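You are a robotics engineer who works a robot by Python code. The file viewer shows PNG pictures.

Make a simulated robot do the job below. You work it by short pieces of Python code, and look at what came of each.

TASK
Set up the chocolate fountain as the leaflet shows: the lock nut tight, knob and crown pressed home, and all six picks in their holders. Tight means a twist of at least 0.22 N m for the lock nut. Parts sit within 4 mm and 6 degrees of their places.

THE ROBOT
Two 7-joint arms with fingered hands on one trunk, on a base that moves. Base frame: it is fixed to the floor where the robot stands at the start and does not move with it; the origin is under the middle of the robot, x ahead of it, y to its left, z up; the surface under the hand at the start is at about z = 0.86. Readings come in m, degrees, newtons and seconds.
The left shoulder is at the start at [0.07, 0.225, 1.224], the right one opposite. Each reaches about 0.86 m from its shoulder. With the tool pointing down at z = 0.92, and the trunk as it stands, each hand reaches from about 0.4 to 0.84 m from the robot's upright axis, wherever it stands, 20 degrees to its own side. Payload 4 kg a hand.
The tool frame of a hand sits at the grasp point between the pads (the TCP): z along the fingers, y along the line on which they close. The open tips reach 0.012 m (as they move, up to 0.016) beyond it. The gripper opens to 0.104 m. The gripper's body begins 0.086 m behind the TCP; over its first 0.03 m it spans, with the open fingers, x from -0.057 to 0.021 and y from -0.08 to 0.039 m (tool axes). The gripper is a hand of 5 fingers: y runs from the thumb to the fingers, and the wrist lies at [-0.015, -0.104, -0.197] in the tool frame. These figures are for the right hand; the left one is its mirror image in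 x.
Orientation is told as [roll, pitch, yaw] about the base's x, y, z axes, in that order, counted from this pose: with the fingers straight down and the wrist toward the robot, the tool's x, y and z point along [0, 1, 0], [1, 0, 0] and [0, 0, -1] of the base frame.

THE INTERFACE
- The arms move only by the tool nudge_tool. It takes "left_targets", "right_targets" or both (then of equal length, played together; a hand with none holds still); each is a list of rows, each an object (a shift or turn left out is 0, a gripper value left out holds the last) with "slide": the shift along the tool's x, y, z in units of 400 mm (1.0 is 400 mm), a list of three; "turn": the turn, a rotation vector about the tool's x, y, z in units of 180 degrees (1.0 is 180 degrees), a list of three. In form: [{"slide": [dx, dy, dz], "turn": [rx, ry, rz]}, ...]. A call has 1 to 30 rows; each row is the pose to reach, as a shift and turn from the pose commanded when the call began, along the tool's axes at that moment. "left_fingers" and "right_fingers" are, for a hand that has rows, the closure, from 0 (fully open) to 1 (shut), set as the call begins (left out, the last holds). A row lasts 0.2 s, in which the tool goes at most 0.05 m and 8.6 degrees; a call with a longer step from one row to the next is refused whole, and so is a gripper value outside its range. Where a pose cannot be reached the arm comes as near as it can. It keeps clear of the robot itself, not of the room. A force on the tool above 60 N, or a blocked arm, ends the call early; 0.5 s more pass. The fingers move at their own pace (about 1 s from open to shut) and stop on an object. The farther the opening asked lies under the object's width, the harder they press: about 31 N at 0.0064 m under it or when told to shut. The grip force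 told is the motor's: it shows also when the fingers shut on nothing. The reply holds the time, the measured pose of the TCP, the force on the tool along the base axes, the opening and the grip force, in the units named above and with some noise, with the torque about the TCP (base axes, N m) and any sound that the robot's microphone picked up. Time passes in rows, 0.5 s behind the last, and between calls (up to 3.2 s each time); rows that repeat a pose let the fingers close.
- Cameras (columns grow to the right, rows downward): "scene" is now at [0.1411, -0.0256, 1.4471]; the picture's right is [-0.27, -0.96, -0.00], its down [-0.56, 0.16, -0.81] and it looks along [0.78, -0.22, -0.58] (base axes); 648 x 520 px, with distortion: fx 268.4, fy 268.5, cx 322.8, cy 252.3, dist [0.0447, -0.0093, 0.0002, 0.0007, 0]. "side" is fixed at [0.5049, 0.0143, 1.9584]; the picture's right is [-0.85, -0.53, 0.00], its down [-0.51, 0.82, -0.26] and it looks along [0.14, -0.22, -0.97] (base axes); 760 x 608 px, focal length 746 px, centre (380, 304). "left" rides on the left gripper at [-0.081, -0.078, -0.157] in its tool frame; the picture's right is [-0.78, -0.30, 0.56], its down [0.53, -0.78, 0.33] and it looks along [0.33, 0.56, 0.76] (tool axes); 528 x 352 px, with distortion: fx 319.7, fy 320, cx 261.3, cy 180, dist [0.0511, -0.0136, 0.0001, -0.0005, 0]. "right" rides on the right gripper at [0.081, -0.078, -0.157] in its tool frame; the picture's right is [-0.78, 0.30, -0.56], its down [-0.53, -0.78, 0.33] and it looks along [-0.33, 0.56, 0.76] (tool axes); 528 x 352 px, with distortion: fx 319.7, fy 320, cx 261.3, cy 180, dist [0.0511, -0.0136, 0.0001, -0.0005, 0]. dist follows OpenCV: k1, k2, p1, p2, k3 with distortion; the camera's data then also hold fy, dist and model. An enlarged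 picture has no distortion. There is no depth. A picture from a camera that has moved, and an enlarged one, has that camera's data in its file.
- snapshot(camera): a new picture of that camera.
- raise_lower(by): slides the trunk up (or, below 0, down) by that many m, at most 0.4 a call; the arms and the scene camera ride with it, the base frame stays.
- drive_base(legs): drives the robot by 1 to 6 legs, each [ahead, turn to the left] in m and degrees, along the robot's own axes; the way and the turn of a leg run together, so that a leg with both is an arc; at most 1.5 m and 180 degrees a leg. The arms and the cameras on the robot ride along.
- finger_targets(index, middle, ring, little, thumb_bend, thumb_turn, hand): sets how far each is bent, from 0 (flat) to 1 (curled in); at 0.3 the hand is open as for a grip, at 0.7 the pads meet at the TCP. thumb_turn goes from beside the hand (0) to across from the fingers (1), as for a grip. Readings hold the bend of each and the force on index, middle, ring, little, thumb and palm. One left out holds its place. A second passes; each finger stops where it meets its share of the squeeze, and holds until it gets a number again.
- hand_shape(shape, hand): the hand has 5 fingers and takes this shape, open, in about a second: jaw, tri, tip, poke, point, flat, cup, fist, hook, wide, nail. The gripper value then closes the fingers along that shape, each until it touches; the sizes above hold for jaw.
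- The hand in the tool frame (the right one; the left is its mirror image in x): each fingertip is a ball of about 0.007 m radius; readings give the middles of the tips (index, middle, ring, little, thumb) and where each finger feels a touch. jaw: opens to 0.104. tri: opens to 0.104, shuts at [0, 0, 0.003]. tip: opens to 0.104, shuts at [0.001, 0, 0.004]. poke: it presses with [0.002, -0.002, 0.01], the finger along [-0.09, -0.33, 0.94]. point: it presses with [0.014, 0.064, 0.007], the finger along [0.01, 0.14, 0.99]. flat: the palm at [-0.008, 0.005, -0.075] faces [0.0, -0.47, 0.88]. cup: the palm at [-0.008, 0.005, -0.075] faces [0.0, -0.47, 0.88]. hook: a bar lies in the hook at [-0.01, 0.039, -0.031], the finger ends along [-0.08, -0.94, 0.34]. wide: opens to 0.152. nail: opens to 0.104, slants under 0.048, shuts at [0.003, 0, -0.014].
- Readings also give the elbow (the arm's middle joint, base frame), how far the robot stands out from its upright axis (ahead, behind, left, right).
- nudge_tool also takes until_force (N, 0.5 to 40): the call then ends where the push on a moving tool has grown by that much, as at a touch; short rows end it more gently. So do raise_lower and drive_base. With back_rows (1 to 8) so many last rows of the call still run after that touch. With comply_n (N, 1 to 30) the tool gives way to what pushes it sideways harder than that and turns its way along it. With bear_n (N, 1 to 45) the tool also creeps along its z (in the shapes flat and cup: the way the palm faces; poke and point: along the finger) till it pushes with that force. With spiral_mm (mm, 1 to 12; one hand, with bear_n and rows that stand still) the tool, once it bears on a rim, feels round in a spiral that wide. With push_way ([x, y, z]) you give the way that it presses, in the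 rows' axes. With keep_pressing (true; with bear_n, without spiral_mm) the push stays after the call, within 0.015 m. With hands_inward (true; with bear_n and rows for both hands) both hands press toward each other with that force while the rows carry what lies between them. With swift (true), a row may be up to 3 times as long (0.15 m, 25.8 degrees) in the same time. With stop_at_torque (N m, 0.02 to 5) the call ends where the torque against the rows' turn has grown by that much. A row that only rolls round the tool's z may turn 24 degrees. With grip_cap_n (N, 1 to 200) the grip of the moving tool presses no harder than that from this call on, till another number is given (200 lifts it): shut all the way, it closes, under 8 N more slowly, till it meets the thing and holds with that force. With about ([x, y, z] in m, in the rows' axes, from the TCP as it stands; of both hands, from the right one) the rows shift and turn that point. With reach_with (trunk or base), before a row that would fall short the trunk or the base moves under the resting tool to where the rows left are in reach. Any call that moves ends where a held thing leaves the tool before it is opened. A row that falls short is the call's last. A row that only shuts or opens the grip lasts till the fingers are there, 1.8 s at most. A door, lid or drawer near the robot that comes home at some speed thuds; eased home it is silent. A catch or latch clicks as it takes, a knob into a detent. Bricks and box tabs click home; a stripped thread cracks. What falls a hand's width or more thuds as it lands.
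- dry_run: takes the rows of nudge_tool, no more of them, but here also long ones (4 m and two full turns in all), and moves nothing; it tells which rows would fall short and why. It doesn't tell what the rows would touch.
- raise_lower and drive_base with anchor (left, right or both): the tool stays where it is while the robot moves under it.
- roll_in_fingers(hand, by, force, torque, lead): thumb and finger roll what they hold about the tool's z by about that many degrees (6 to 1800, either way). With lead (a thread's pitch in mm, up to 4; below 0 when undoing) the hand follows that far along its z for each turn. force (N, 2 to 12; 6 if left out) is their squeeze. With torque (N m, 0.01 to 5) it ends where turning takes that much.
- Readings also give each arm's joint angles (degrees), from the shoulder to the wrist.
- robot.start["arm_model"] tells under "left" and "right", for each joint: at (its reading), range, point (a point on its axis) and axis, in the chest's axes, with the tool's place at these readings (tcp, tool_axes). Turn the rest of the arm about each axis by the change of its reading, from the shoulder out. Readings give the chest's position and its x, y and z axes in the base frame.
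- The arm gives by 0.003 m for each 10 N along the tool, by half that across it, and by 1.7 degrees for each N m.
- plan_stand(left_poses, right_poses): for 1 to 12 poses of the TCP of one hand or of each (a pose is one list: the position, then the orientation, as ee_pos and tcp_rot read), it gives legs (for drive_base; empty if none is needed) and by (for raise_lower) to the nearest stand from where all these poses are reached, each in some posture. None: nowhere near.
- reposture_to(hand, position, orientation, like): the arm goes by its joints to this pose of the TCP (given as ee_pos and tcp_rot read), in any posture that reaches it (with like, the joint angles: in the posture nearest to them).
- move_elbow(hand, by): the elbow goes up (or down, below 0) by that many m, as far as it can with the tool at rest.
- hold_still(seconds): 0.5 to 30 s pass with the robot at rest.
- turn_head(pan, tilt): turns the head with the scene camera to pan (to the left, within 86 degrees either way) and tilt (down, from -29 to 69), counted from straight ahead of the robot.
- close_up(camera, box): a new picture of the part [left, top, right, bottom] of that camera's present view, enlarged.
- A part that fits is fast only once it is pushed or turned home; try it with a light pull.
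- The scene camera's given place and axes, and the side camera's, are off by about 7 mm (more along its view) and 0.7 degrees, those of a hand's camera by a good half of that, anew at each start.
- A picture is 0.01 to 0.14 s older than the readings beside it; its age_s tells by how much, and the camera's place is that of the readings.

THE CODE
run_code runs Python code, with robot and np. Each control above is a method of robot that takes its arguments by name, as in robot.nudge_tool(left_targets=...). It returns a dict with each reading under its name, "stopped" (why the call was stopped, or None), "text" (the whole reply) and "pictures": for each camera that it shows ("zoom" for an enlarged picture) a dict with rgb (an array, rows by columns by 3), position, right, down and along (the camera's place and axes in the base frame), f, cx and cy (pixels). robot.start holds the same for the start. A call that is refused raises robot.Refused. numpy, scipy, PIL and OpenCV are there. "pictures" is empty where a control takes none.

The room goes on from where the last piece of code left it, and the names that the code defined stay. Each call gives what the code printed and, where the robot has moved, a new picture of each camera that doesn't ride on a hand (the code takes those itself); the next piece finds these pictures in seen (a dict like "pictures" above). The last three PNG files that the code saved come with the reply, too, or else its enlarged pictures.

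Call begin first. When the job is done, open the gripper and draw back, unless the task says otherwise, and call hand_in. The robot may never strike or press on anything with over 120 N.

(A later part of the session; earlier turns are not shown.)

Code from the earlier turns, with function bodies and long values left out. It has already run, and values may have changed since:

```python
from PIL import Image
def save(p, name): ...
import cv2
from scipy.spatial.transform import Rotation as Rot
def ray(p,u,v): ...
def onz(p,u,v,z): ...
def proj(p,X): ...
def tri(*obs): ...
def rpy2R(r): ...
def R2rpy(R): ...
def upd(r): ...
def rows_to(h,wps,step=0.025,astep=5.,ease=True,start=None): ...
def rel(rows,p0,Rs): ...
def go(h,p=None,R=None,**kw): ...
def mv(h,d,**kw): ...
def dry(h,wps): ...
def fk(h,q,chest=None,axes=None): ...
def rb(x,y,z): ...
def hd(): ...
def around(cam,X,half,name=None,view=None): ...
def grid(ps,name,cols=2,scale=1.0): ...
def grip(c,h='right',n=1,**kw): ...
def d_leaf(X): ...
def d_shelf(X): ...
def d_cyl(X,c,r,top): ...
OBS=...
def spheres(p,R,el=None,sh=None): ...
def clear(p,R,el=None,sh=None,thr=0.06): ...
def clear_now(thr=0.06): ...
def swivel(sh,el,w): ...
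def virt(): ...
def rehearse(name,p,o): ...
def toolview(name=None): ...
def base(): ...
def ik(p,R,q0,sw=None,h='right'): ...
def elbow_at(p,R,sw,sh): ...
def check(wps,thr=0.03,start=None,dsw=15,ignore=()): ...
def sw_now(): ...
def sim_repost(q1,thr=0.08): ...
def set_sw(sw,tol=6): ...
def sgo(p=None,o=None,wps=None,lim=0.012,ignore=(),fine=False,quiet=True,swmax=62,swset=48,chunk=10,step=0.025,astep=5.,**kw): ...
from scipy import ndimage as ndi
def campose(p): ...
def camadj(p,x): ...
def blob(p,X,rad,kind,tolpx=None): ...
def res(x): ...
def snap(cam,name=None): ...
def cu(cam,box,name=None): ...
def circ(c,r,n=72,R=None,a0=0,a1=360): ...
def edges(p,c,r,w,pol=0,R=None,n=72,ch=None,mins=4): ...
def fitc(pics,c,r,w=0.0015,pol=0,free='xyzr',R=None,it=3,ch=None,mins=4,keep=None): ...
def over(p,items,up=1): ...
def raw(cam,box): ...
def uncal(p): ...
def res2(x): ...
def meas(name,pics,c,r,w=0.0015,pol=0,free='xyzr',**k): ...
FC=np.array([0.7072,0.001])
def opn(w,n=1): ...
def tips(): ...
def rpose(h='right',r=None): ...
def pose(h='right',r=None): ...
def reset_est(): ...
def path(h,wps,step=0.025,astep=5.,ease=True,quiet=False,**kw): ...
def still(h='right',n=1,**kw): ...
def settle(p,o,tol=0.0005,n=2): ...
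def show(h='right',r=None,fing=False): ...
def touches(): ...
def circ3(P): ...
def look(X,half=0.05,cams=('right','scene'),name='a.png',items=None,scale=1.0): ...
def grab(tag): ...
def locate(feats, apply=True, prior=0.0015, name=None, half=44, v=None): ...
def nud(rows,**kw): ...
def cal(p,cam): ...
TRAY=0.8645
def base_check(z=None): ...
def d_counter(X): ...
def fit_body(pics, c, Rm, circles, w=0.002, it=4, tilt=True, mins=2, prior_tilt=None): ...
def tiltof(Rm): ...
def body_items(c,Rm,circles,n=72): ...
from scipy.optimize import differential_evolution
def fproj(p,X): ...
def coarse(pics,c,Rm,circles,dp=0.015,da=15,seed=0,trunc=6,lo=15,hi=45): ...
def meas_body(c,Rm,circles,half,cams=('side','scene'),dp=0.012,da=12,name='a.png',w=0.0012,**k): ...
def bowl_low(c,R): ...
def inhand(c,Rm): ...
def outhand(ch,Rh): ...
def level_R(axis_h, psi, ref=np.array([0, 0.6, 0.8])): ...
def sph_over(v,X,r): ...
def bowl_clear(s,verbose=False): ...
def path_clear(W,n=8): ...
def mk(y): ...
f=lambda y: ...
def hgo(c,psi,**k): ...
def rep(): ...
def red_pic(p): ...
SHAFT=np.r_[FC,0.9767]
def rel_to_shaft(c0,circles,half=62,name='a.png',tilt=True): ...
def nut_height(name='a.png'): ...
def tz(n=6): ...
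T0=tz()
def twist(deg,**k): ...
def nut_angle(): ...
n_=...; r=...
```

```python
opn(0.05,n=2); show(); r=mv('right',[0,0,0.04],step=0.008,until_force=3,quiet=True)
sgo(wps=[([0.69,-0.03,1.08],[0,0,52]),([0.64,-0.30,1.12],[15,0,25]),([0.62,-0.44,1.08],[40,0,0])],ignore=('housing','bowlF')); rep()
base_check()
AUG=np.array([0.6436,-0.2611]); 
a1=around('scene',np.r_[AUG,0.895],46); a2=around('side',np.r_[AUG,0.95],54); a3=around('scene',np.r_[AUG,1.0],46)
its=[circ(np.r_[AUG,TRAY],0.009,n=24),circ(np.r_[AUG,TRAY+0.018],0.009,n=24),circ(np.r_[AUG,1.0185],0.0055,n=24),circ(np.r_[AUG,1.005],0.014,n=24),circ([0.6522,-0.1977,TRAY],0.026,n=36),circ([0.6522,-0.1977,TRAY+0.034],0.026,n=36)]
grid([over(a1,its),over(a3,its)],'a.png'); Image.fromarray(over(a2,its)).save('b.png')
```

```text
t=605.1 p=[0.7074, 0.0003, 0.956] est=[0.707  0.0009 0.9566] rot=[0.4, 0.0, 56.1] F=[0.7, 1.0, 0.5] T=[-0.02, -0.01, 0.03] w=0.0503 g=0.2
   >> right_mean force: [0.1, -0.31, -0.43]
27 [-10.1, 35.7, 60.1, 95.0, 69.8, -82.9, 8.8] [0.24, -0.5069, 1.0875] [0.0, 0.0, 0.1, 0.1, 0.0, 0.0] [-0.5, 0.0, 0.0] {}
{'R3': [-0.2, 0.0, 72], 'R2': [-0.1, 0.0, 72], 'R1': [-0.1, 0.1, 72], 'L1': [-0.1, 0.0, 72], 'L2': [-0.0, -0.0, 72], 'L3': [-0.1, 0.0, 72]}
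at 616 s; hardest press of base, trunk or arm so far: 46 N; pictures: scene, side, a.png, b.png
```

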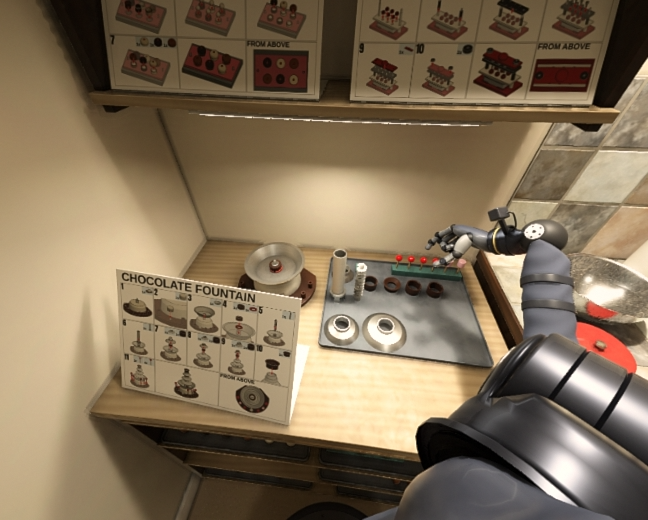

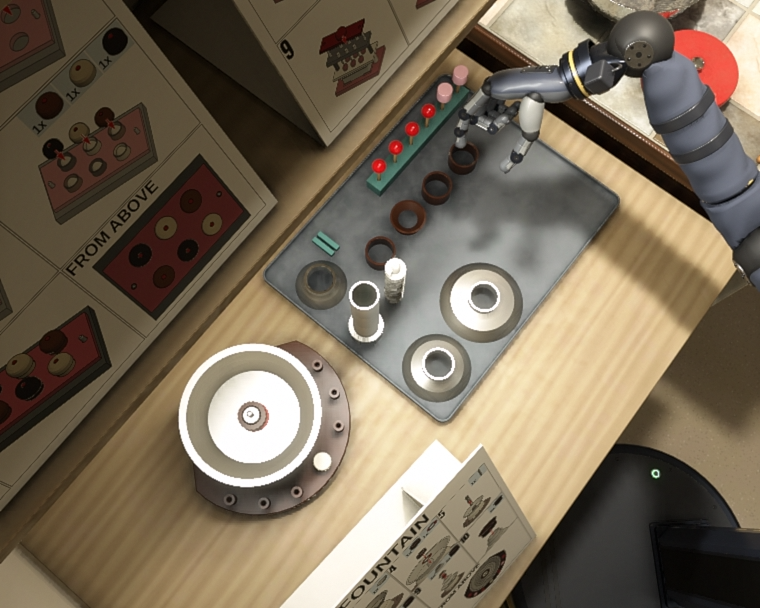

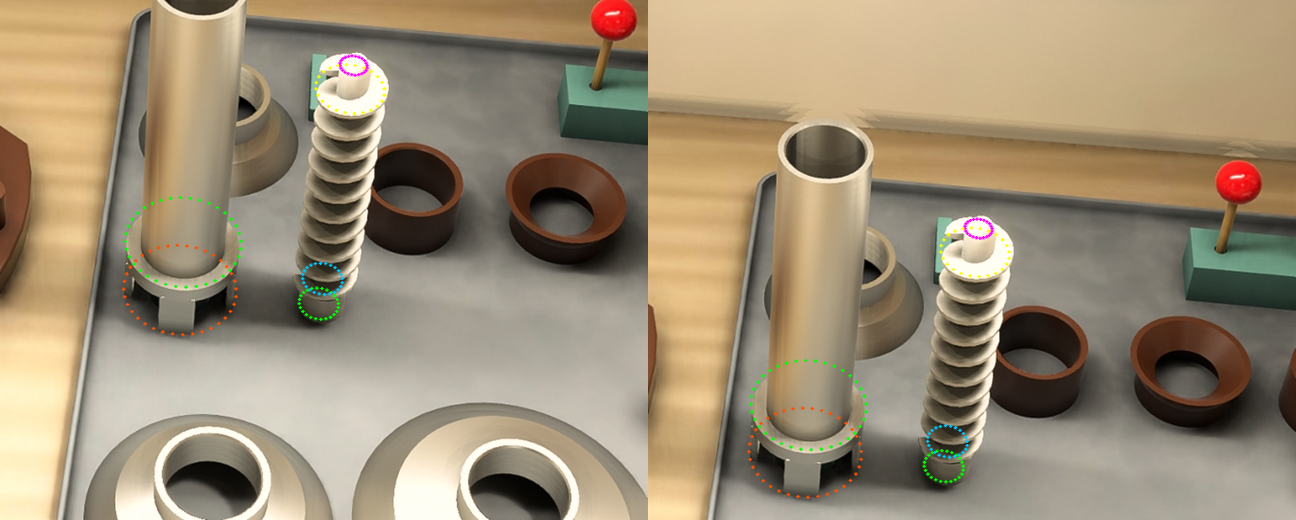

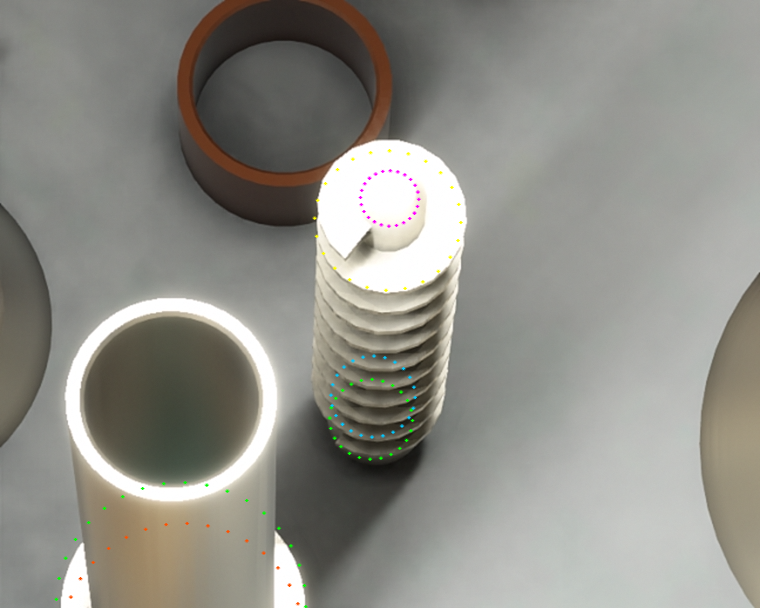

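```python
upd(robot.hand_shape(shape='tri',hand='right')); opn(0.052)
AUG=np.array([0.6433,-0.2613]); oA=[60,0,0]; R=rpy2R(oA); GA=np.r_[AUG,0.945]-R@[0,0,0.0035]
print(check([(GA+[0,-0.07,0.06],oA),(GA+[0,-0.05,0],oA),(GA,oA)],0.03,ignore=('auger',)))
sgo(GA+[0,-0.08,0.07],oA); sgo(GA+[0,-0.04,0],oA,ignore=('auger',),lim=0.008); rep()
def axis_items(c,Rm,hs,r,n=24): return [circ(np.array(c)+Rm[:,2]*h,r,n=n,R=Rm) for h in hs]
go('right',GA,oA,step=0.006,until_force=1.5); 
L=look(np.r_[AUG,0.945],half=0.07,cams=('right','scene','side'),items=[np.vstack(axis_items(np.r_[AUG,TRAY],np.eye(3),[0.04,0.08,0.12],0.014))]+[t for t in tips()[[0,1,4]]])
```

```text
{'sp1': (0.029, 'littlef')}
14 [1.2, 18.0, 48.8, 78.6, 73.7, -67.4, -5.1] [0.2341, -0.3983, 1.0342] [0.1, 0.0, 0.0, 0.0, 0.1, 0.0] [-0.1, 0.0, 0.6] {'crown': (0.034, 'littlef'), 'sp1': (0.046, 'littlef'), 'sp2': (0.046, 'kn3')}
t=624.6 p=[0.6418, -0.2645, 0.9471] est=[ 0.6431 -0.2644  0.9468] rot=[59.8, 0.0, -0.1] F=[-0.5, 0.2, -0.3] T=[0.01, 0.0, -0.04] w=0.0507 g=0.1
at 625 s; hardest press of base, trunk or arm so far: 46 N; pictures: scene, side, a.png
```

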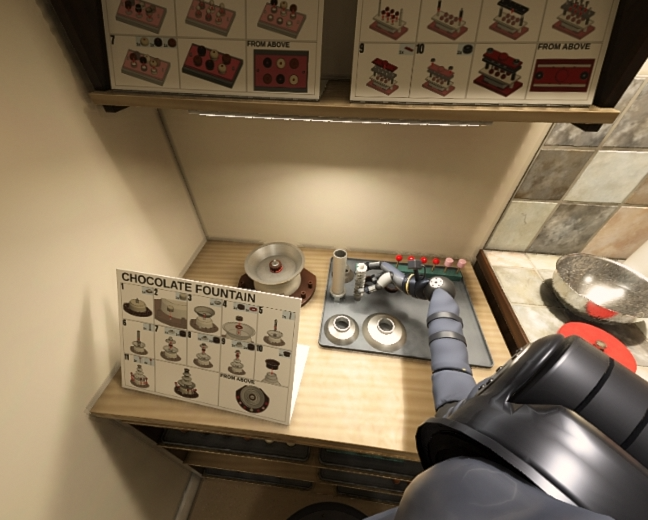

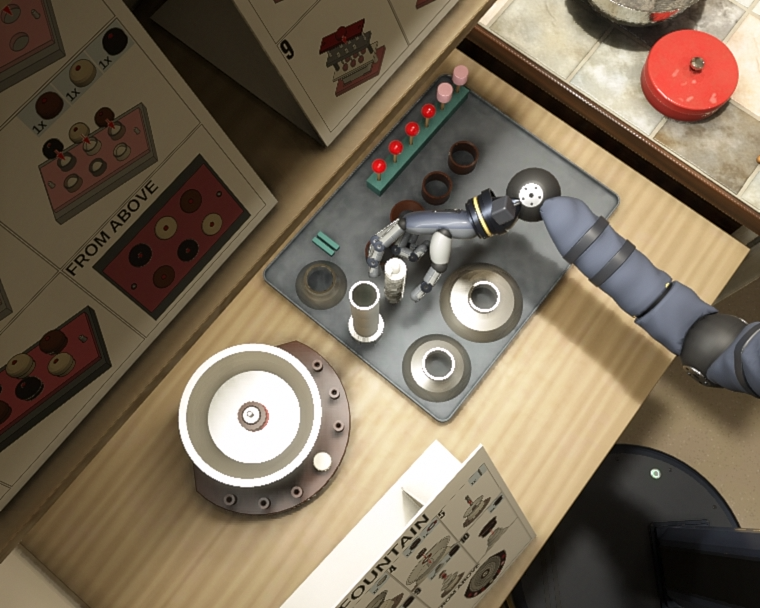

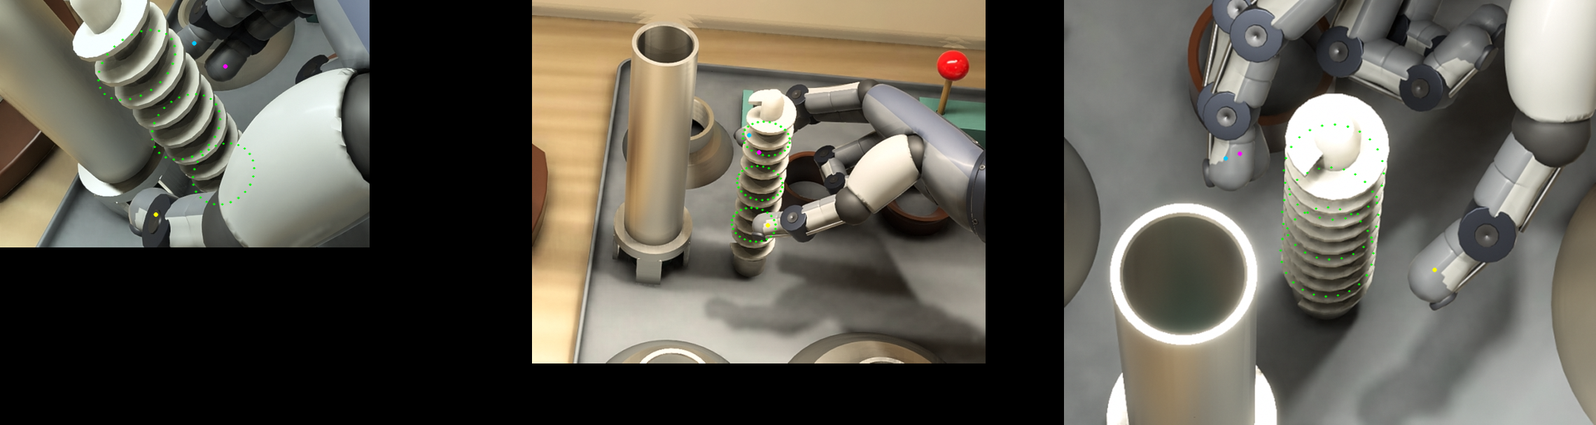

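```python
opn(0.038); r=grip(1.0,n=4,grip_cap_n=6); show(fing=True); p,R=pose(); print([(p+R@x_-np.r_[AUG,0]).round(4) for x_ in touches()])
L=look(np.r_[AUG,0.945],half=0.09,cams=('scene','side'),items=[np.vstack(axis_items(np.r_[AUG,TRAY],np.eye(3),[0.04,0.08,0.12],0.014)),circ(np.r_[AUG,TRAY],0.009,n=24),circ(np.r_[AUG,1.0185],0.0055,n=24)])
```

```text
t=627.3 p=[0.6419, -0.2647, 0.9469] est=[ 0.6431 -0.2644  0.9468] rot=[59.8, 0.0, 0.0] F=[1.2, 0.2, 0.2] T=[0.02, 0.01, 0.01] w=0.0228 g=6.1
   ff [2.9, 3.5, 0.0, 0.1, 6.2, 0.0] tips [[0.0077, 0.0166, 0.0036], [-0.0086, 0.0195, 0.0037], [0.0001, -0.0199, 0.0032]]
   >> right_mean force: [0.31, -0.1, 0.17] | right_touch: [[0.0073, 0.012, 0.0034], [-0.0078, 0.0138, 0.0047], -, -, [-0.0001, -0.0139, 0.0019]]
[array([0.0118, 0.0035, 0.9514]), array([ 0.0136, -0.0029,  0.9377]), array([-0.0141, -0.0015,  0.9458])]
at 627 s; hardest press of base, trunk or arm so far: 46 N; pictures: scene, side, a.png
```

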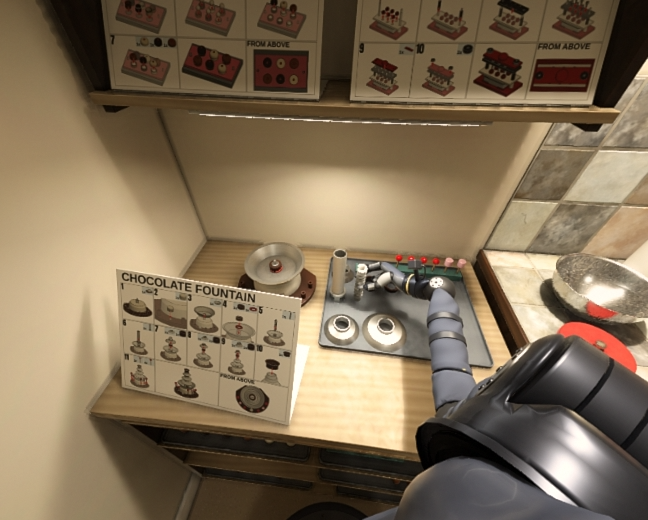

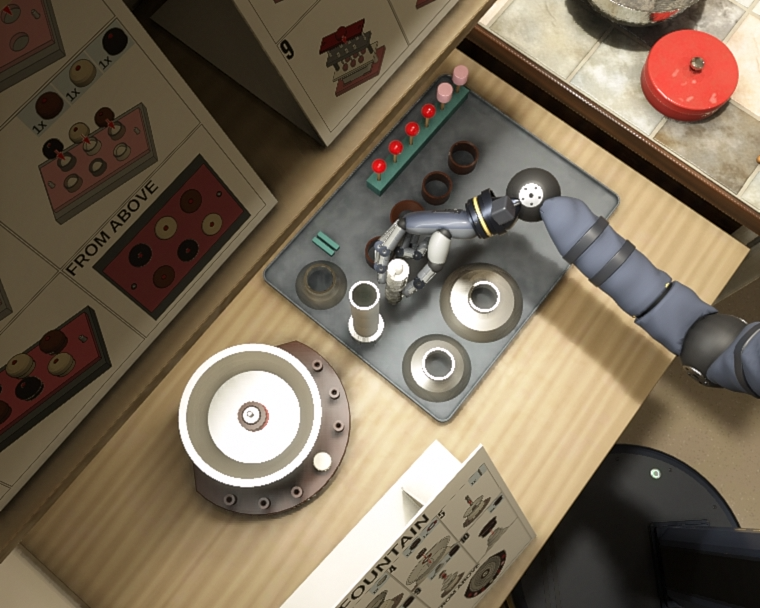

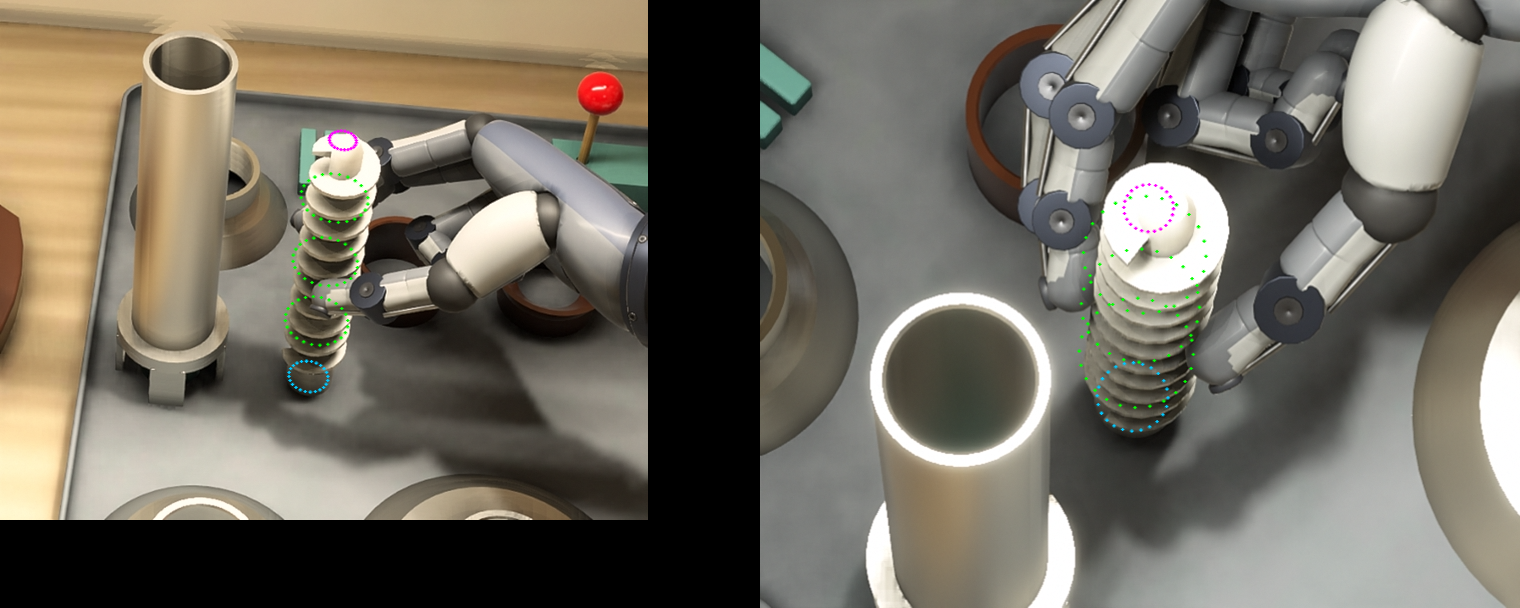

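```python
grip(1.0,n=2,grip_cap_n=11); mv('right',[0,0,0.02],step=0.005,quiet=True); show(fing=True)
def edgeDT(p,lo=25,hi=70):
    im=cv2.GaussianBlur(p['rgb'].astype(np.uint8),(0,0),0.9); return cv2.distanceTransform(255-cv2.Canny(im,lo,hi,L2gradient=True),cv2.DIST_L2,5)
def helix_pts(p,b,tx,ty,ph,pitch,r,sgn,h0=0.024,h1=0.145,wid=95):
    az=np.arctan2(p['position'][1]-b[1],p['position'][0]-b[0]); da=np.radians(np.linspace(-wid,wid,21))
    a=(az+da)[None]+2*np.pi*np.arange(-15,16)[:,None]; h=(sgn*(a-ph)/(2*np.pi)*pitch); m=(h>h0)&(h<h1); a=a[m]; h=h[m]
    Rm=Rot.from_rotvec([-ty,tx,0]).as_matrix(); return b+np.stack([r*np.cos(a),r*np.sin(a),h],1)@Rm.T
def hcost(P,DT,b,tx,ty,ph,pitch,r,sgn,tr=4):
    c=0
    for p,dt in zip(P,DT):
        u=fproj(p,helix_pts(p,b,tx,ty,ph,pitch,r,sgn)); c+=np.minimum(ndi.map_coordinates(dt,[u[:,1],u[:,0]],order=1,cval=tr*0.7),tr).mean()
    return c
P=[a1,a2,a3]; DT=[edgeDT(p) for p in P]
for sgn in (1,-1):
    s=differential_evolution(lambda y:hcost(P,DT,np.r_[AUG+y[:2],TRAY],0,0,y[2],y[3],y[4],sgn),[(-0.002,0.002)]*2+[(0,6.283),(0.011,0.016),(0.013,0.015)],popsize=20,maxiter=60,seed=0,polish=False); print(sgn,s.x,s.fun)
    if sgn==1 or s.fun<hb[0]: hb=(s.fun,sgn,s.x)
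_,HSG,y=hb; HP,HR,HPH=y[3],y[4],y[2]; AUG0=AUG+y[:2]
grid([over(p,[helix_pts(p,np.r_[AUG0,TRAY],0,0,HPH,HP,HR,HSG)]) for p in (a1,a2)],'a.png')
```

```text
t=629.6 p=[0.6433, -0.2647, 0.9683] est=[ 0.6431 -0.2644  0.967 ] rot=[59.8, 0.0, -0.1] F=[0.2, -0.6, -0.4] T=[0.03, 0.0, 0.01] w=0.0216 g=10.9
   ff [4.6, 5.5, 0.0, 0.1, 10.1, 0.0] tips [[0.0077, 0.0166, 0.0036], [-0.0095, 0.0183, 0.0041], [0.0001, -0.0199, 0.0032]]
   >> right_touch: [[0.0081, 0.0121, 0.0038], [-0.0084, 0.0141, 0.005], -, -, [0.0008, -0.0137, 0.0017]]
1 [-0.0002 -0.0009  5.5663  0.013   0.0142] 1.9482481479644775
-1 [-0.0001  0.0015  5.8138  0.0132  0.0131] 3.074077606201172
at 630 s; hardest press of base, trunk or arm so far: 46 N; pictures: scene, side, a.png
```

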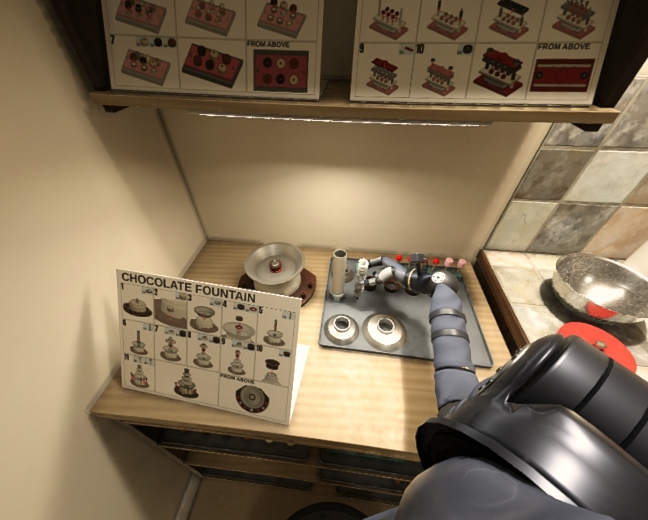

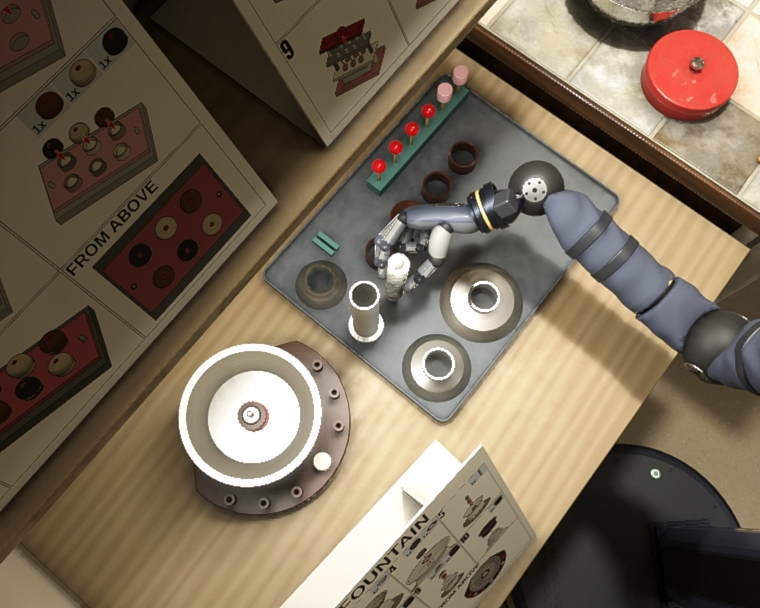

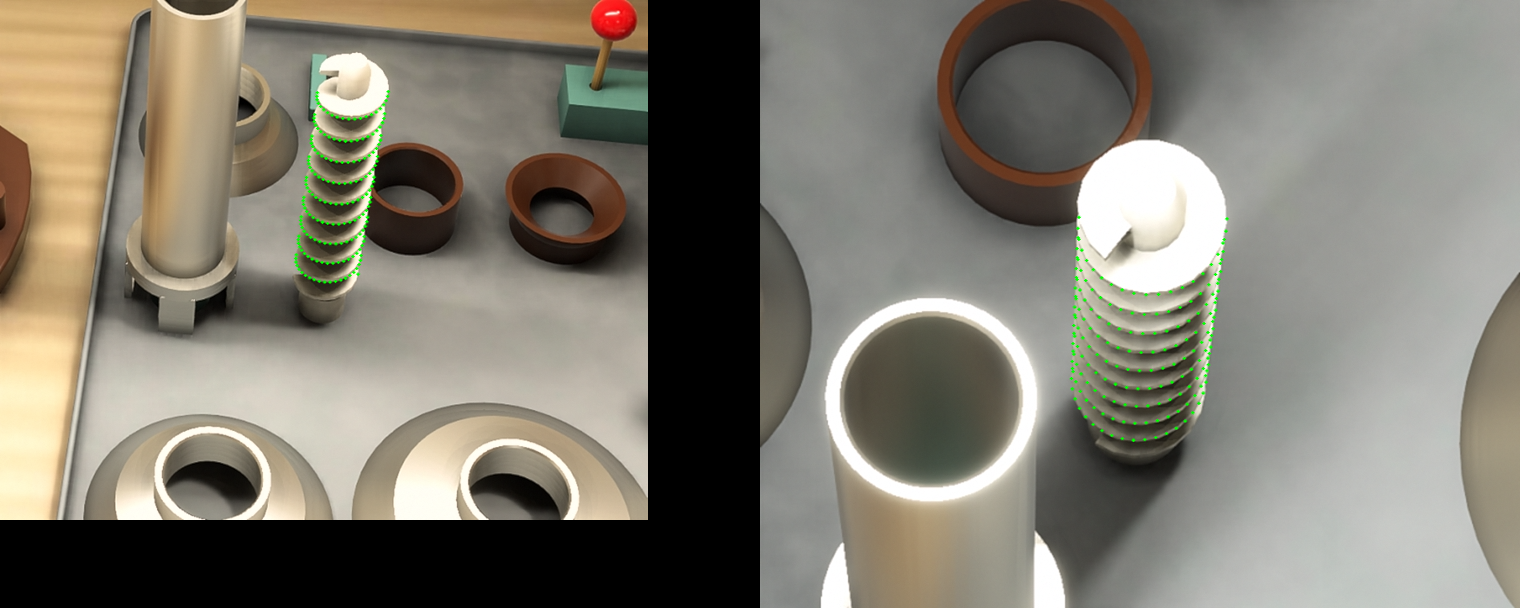

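```python
def meas_auger(b,Rm,dp=0.004,da=3,name='a.png',cams=('side','scene')):
    P=[around(c,b+Rm[:,2]*0.075,55 if c=='side' else (50 if c=='scene' else 200)) for c in cams]; DT=[edgeDT(p) for p in P]; t0=Rm[:2,2]; a=np.radians(da); best=None
    for sd in range(2):
        s=differential_evolution(lambda y:hcost(P,DT,b+[y[0],y[1],0],t0[0]+y[2],t0[1]+y[3],y[4],HP,HR,HSG),[(-dp,dp)]*2+[(-a,a)]*2+[(0,6.283)],popsize=22,maxiter=70,seed=sd,polish=False,tol=1e-3)
        print('   ',s.x,round(s.fun,3))
        if best is None or s.fun<best.fun: best=s
    y=best.x; b=b+[y[0],y[1],0]; tx,ty=t0+y[2:4]; Rm=Rot.from_rotvec([-ty,tx,0]).as_matrix(); print('auger bottom',b,'tilt',tiltof(Rm))
    if name: grid([over(p,[helix_pts(p,b,tx,ty,y[4],HP,HR,HSG),circ(b,0.009,n=24,R=Rm),circ(b+Rm[:,2]*0.154,0.0055,n=16,R=Rm)]) for p in P],name,scale=0.85)
    return b,Rm
ba,Ra=meas_auger(np.r_[AUG0,pose()[0][2]-0.0825],np.eye(3),name=None); ch,Rh=inhand(ba,Ra); print(ch,Rh[:,2])
del OBS['auger']
R=level_R(Rh[:,2],58); print(R2rpy(R))
hgo([0.645,-0.275,0.96],55,step=0.012,ignore=())
hgo([0.65,-0.275,1.075],55,step=0.015,ignore=())
hgo([0.70,-0.02,1.075],60,step=0.018,ignore=()); rep()
hgo([FC[0],FC[1],0.992],60,step=0.012,ignore=()); rep(); show(fing=True)
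ba,Ra=meas_auger(*outhand(ch,Rh)); ch,Rh=inhand(ba,Ra); print(ch,Rh[:,2],ba[:2]-FC)
```

```text
[-0.0002  0.0006 -0.019  -0.0207  5.4577] 1.566
    [-0.0002  0.0006 -0.0189 -0.0206  5.4518] 1.566
auger bottom [ 0.643  -0.2616  0.8845] tilt [-1.09 -1.19]
[-0.07   -0.0001  0.0437] [ 0.8548 -0.0189 -0.5186]
[58.7566  1.0854  8.8786]
10 [34.1, 19.9, 11.7, 85.1, 49.3, -68.9, 35.6] [0.379, -0.3023, 1.1006] [4.9, 5.4, 0.1, 0.0, 10.2, 0.1] [-0.1, -0.5, -0.8] {}
9 [31.3, 16.5, 10.8, 74.9, 51.6, -58.8, 25.2] [0.3573, -0.2902, 1.0849] [4.9, 5.4, 0.0, 0.1, 10.1, 0.1] [-1.3, 0.2, -0.4] {}
t=641.4 p=[0.7077, 0.0011, 1.0741] est=[0.7088 0.0004 1.0744] rot=[58.9, 1.0, 11.0] F=[-1.3, 0.2, -0.4] T=[0.03, -0.04, 0.02] w=0.0227 g=10.9
   ff [4.9, 5.4, 0.0, 0.1, 10.1, 0.1] tips [[0.0087, 0.0175, 0.0042], [-0.0095, 0.0183, 0.0041], [-0.0003, -0.0206, 0.003]]
   >> right_touch: [[0.0085, 0.0119, 0.0031], [-0.0086, 0.0148, 0.004], -, -, [0.0003, -0.0145, 0.0018]]
    [-0.0004  0.0033  0.0141 -0.0339  5.7933] 2.251
    [-0.0004  0.0033  0.0141 -0.0338  5.7878] 2.251
auger bottom [0.7065 0.0045 0.9919] tilt [ 0.79 -1.97]
[-0.0683  0.0001  0.0466] [ 0.8358 -0.0115 -0.549 ] [-0.0007  0.0035]
at 641 s; hardest press of base, trunk or arm so far: 46 N; pictures: scene, side, a.png
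```

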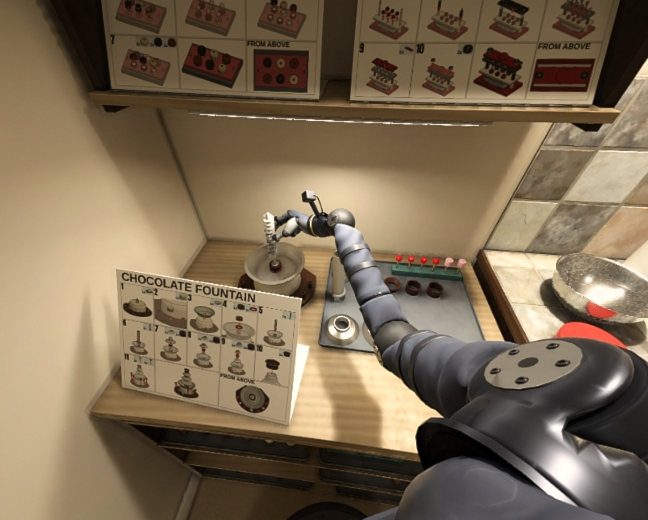

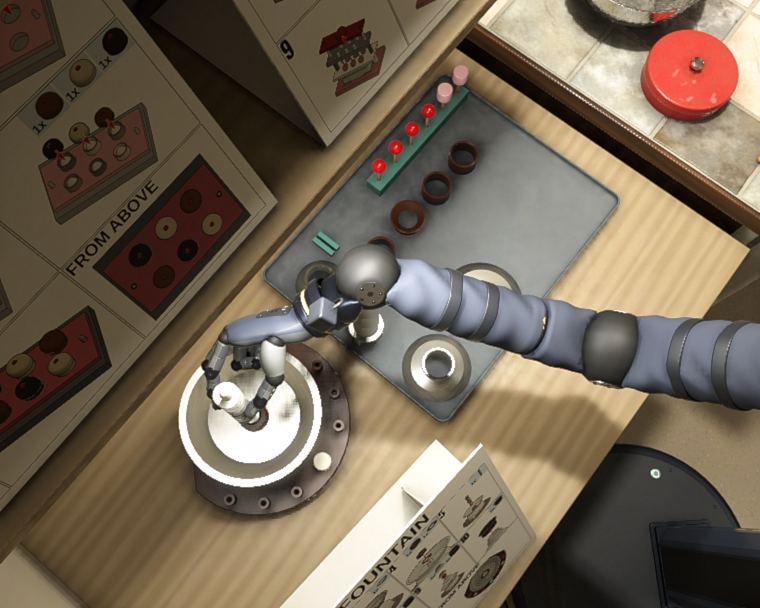

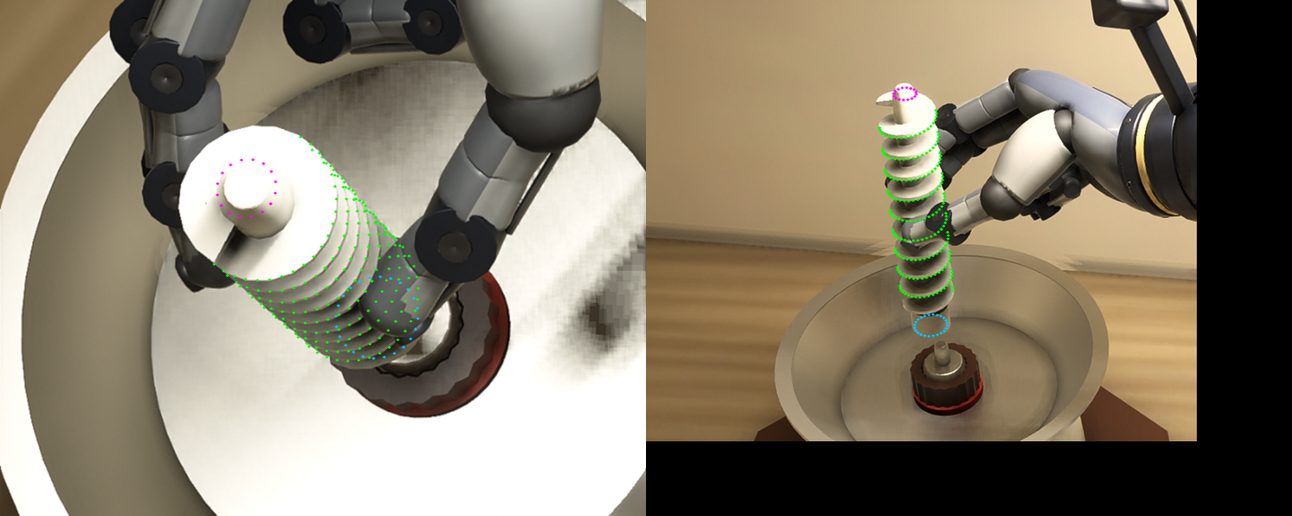

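```python
hgo([FC[0],FC[1],0.981],60,step=0.006,ignore=('bowlF',))
ba,Ra=meas_auger(*outhand(ch,Rh),dp=0.003,da=2,name='b.png'); ch,Rh=inhand(ba,Ra); print(ba[:2]-FC)
if np.linalg.norm(ba[:2]-FC)<0.0025:
    mv('right',np.r_[FC-ba[:2],-0.002],quiet=True)
    r=mv('right',[0,0,-0.02],step=0.002,until_force=2); show(fing=True); print('bottom',outhand(ch,Rh)[0])
    ba,Ra=meas_auger(*outhand(ch,Rh),dp=0.003,da=3)
```

```text
[-0.0026 -0.0008  0.0284  0.0081  5.8149] 2.203
    [-0.0026 -0.0008  0.0284  0.0082  5.8137] 2.202
auger bottom [0.7046 0.     0.9808] tilt [1.63 0.47]
[-0.0026 -0.001 ]
at 642 s; hardest press of base, trunk or arm so far: 46 N; pictures: scene, side, b.png
```

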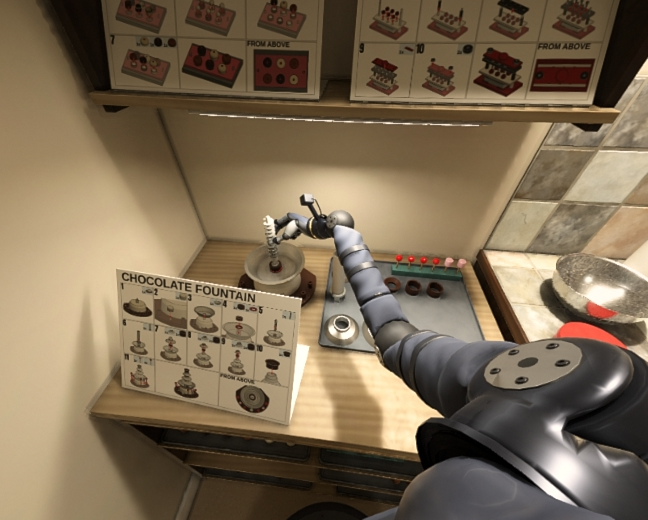

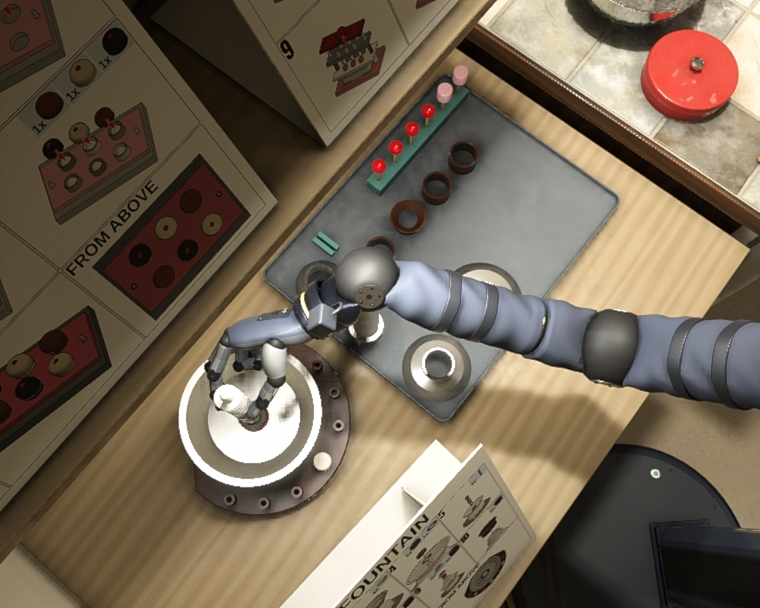

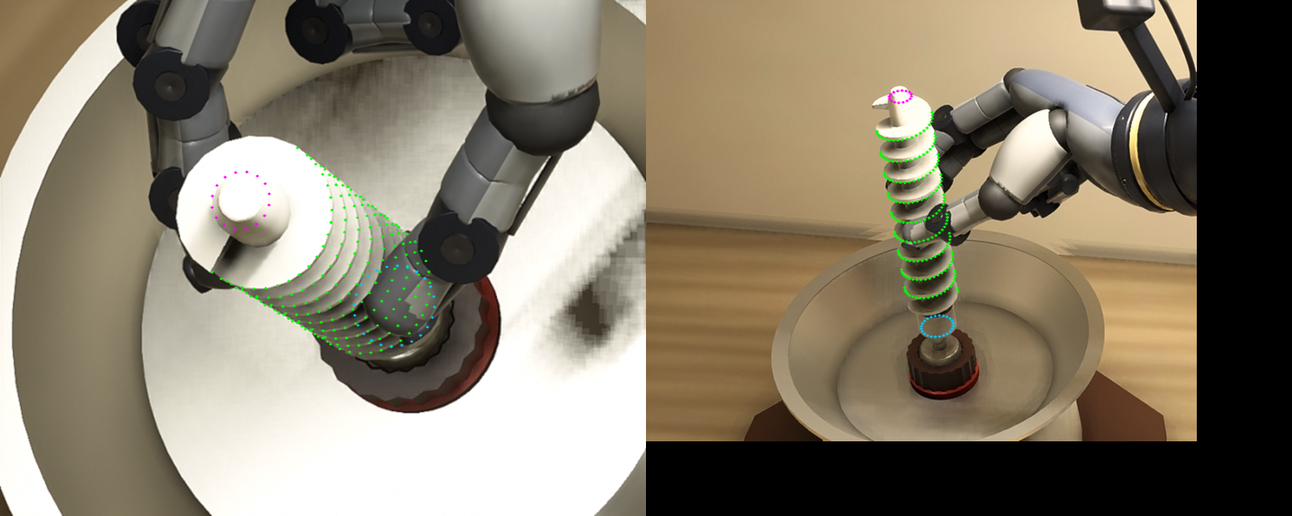

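```python
upd(robot.hold_still(seconds=1)); b2,R2=meas_auger(ba,Ra,dp=0.004,da=3,name=None); show(fing=True)
zs_=around('scene',np.r_[FC,0.985],46); zd=around('side',np.r_[FC,1.03],50); zr=around('right',np.r_[FC,1.0],130)
def crop(im,u,h,up):
    x0,y0=int(u[0]-h),int(u[1]-h); return cv2.resize(im[max(y0,0):y0+2*h,max(x0,0):x0+2*h],None,fx=up,fy=up,interpolation=cv2.INTER_CUBIC)
its=[circ(b2,0.009,n=24),circ(b2+R2[:,2]*0.014,0.009,n=24),circ(np.r_[FC,0.9767],0.0038,n=12)]
im=over(zs_,its,up=3); u=proj(zs_,np.r_[FC,0.982])[0]*3
grid([crop(im,u,250,1),over(zr,its)],'a.png')
```

```text
[ 0.0029 -0.0001 -0.0237 -0.0036  6.2105] 2.222
    [ 0.0029 -0.0002 -0.0241 -0.0035  6.2044] 2.222
auger bottom [ 0.7075 -0.0001  0.9808] tilt [0.27 0.26]
t=643.5 p=[0.7099, -0.0019, 1.0633] est=[ 0.7084 -0.0004  1.0635] rot=[56.7, 0.7, 11.5] F=[-0.7, -0.7, -0.5] T=[0.0, 0.02, 0.0] w=0.0218 g=11.4
   ff [4.7, 5.8, 0.1, 0.0, 10.4, 0.0] tips [[0.0081, 0.016, 0.0034], [-0.0095, 0.0183, 0.0041], [-0.0002, -0.02, 0.0026]]
   >> right_mean force: [-0.29, -0.26, -0.45] | right_touch: [[0.0085, 0.0116, 0.0033], [-0.0079, 0.0132, 0.0042], -, -, [-0.0001, -0.0152, 0.0017]]
at 643 s; hardest press of base, trunk or arm so far: 46 N; pictures: scene, side, a.png
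```

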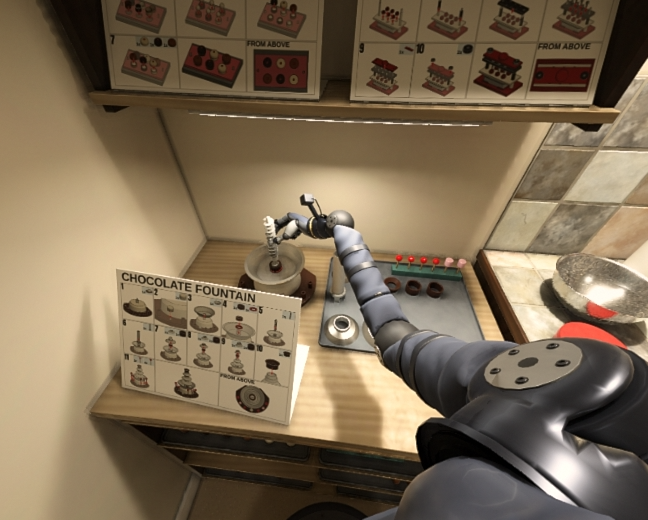

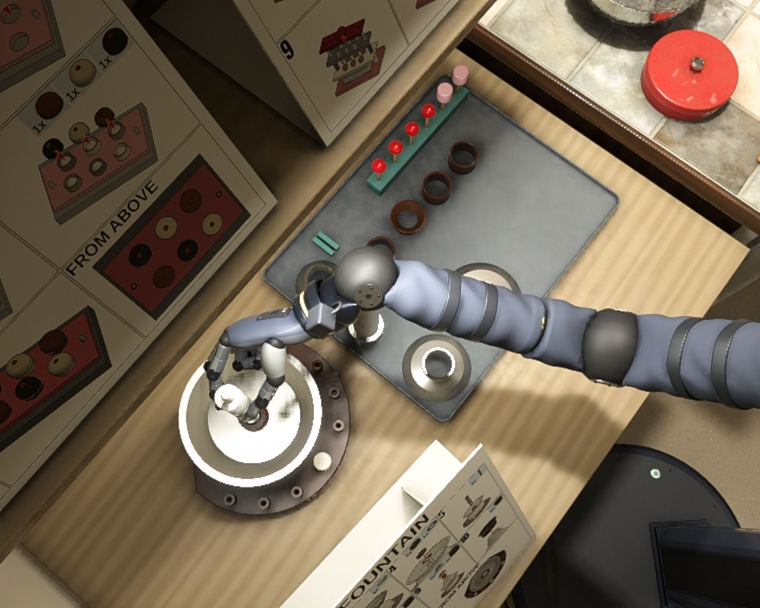

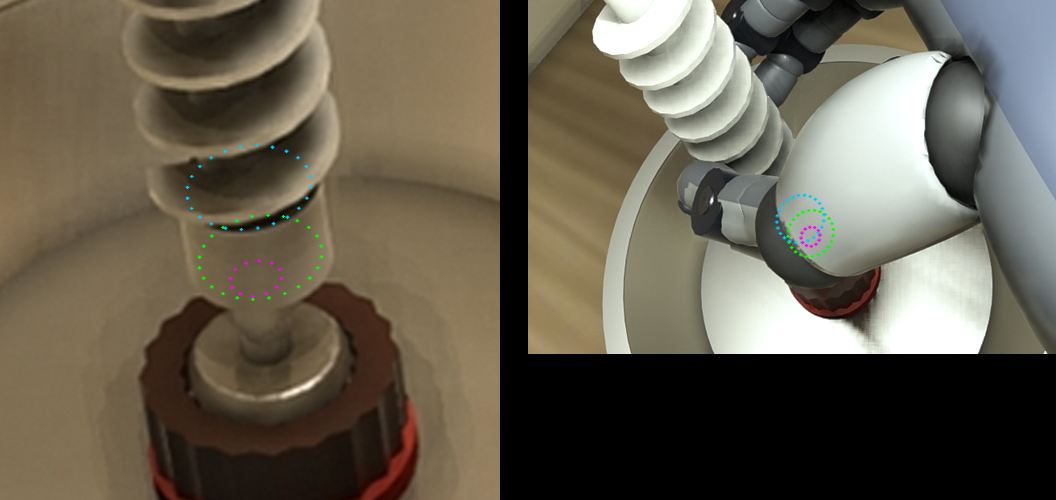

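```python
zd=around('side',np.r_[FC,1.02],36)
def hel(b,Rm,ph,p): return helix_pts(p,b,Rm[0,2],Rm[1,2],ph,HP,HR,HSG,h0=0.012,h1=0.07,wid=110)
u=proj(zd,np.r_[FC,1.02])[0]
A=over(zd,[hel(ba,Ra,5.8137,zd)]); B=over(zd,[hel(b2,R2,6.2044,zd)])
grid([crop(A,u,190,1.6),crop(B,u,190,1.6),crop(zd['rgb'],u,190,1.6)],'a.png',cols=3,scale=0.9)
```

```text
at 643 s; hardest press of base, trunk or arm so far: 46 N; pictures: a.png
```

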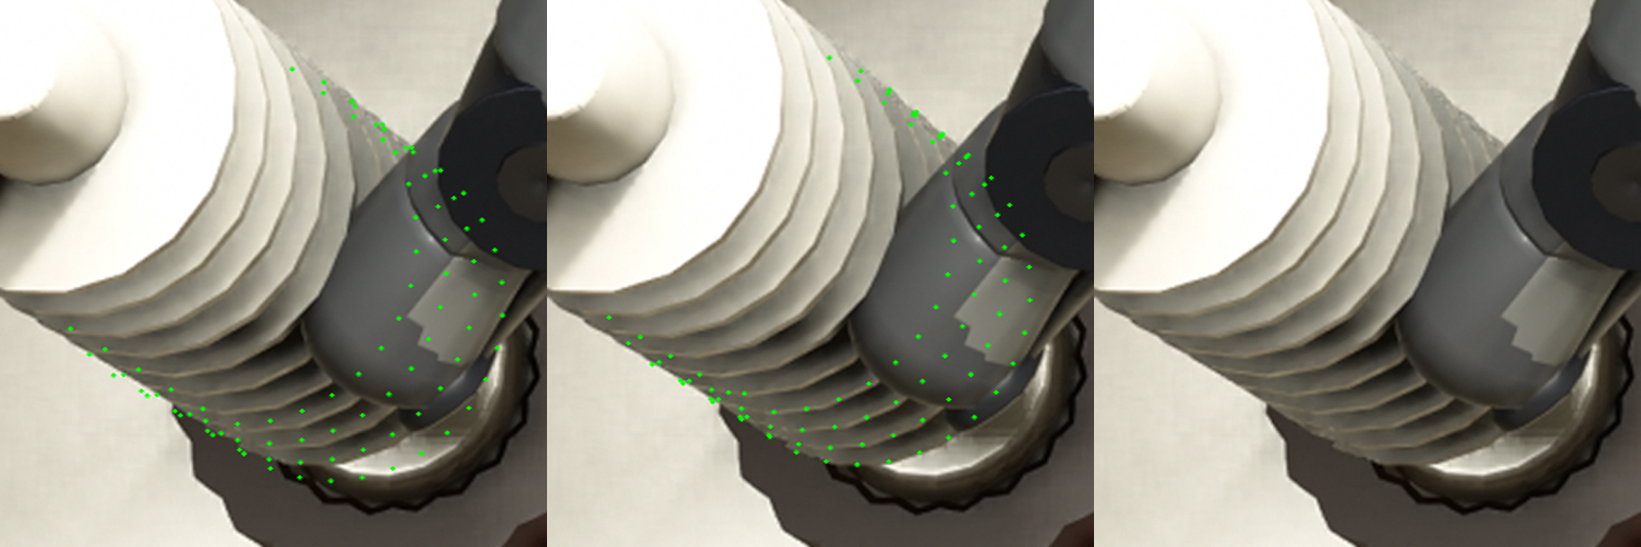

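```python
ch,Rh=inhand(b2,R2)
mv('right',[0,0.001,-0.002],quiet=True)
r=mv('right',[0,0,-0.02],step=0.002,until_force=2); show(fing=True); print('bottom',outhand(ch,Rh)[0])
ba,Ra=meas_auger(*outhand(ch,Rh),dp=0.003,da=3)
```

```text
t=647.0 p=[0.7087, -0.0001, 1.046] est=[0.7084 0.0004 1.046 ] rot=[56.7, 0.7, 11.5] F=[0.0, 0.2, 0.1] T=[0.02, 0.01, 0.08] w=0.0216 g=11.2
   >> stopped in row 14 (right hand): the force on the tool changed by as much as was asked; the commanded pose now lies on the row's line, as far along as the tool got | right_touch: [[0.0076, 0.0132, 0.003], [-0.0093, 0.0127, 0.004], -, -, [-0.0004, -0.0151, 0.002]]
t=647.0 p=[0.7087, -0.0001, 1.046] est=[0.7084 0.0004 1.046 ] rot=[56.7, 0.7, 11.5] F=[0.0, 0.2, 0.1] T=[0.02, 0.01, 0.08] w=0.0216 g=11.2
   ff [4.9, 6.1, 0.1, 0.0, 10.7, 0.1] tips [[0.0081, 0.016, 0.0034], [-0.0095, 0.0183, 0.0041], [-0.0002, -0.02, 0.0026]]
   >> stopped in row 14 (right hand): the force on the tool changed by as much as was asked; the commanded pose now lies on the row's line, as far along as the tool got | right_touch: [[0.0076, 0.0132, 0.003], [-0.0093, 0.0127, 0.004], -, -, [-0.0004, -0.0151, 0.002]]
bottom [0.7075 0.0007 0.9634]
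    [-0.0006  0.0002 -0.0057  0.0036  5.3905] 2.416
    [-0.0006  0.0003 -0.0059  0.0034  5.3957] 2.416
auger bottom [0.7069 0.0009 0.9634] tilt [-0.06  0.46]
at 647 s; hardest press of base, trunk or arm so far: 46 N; pictures: scene, side, a.png
```

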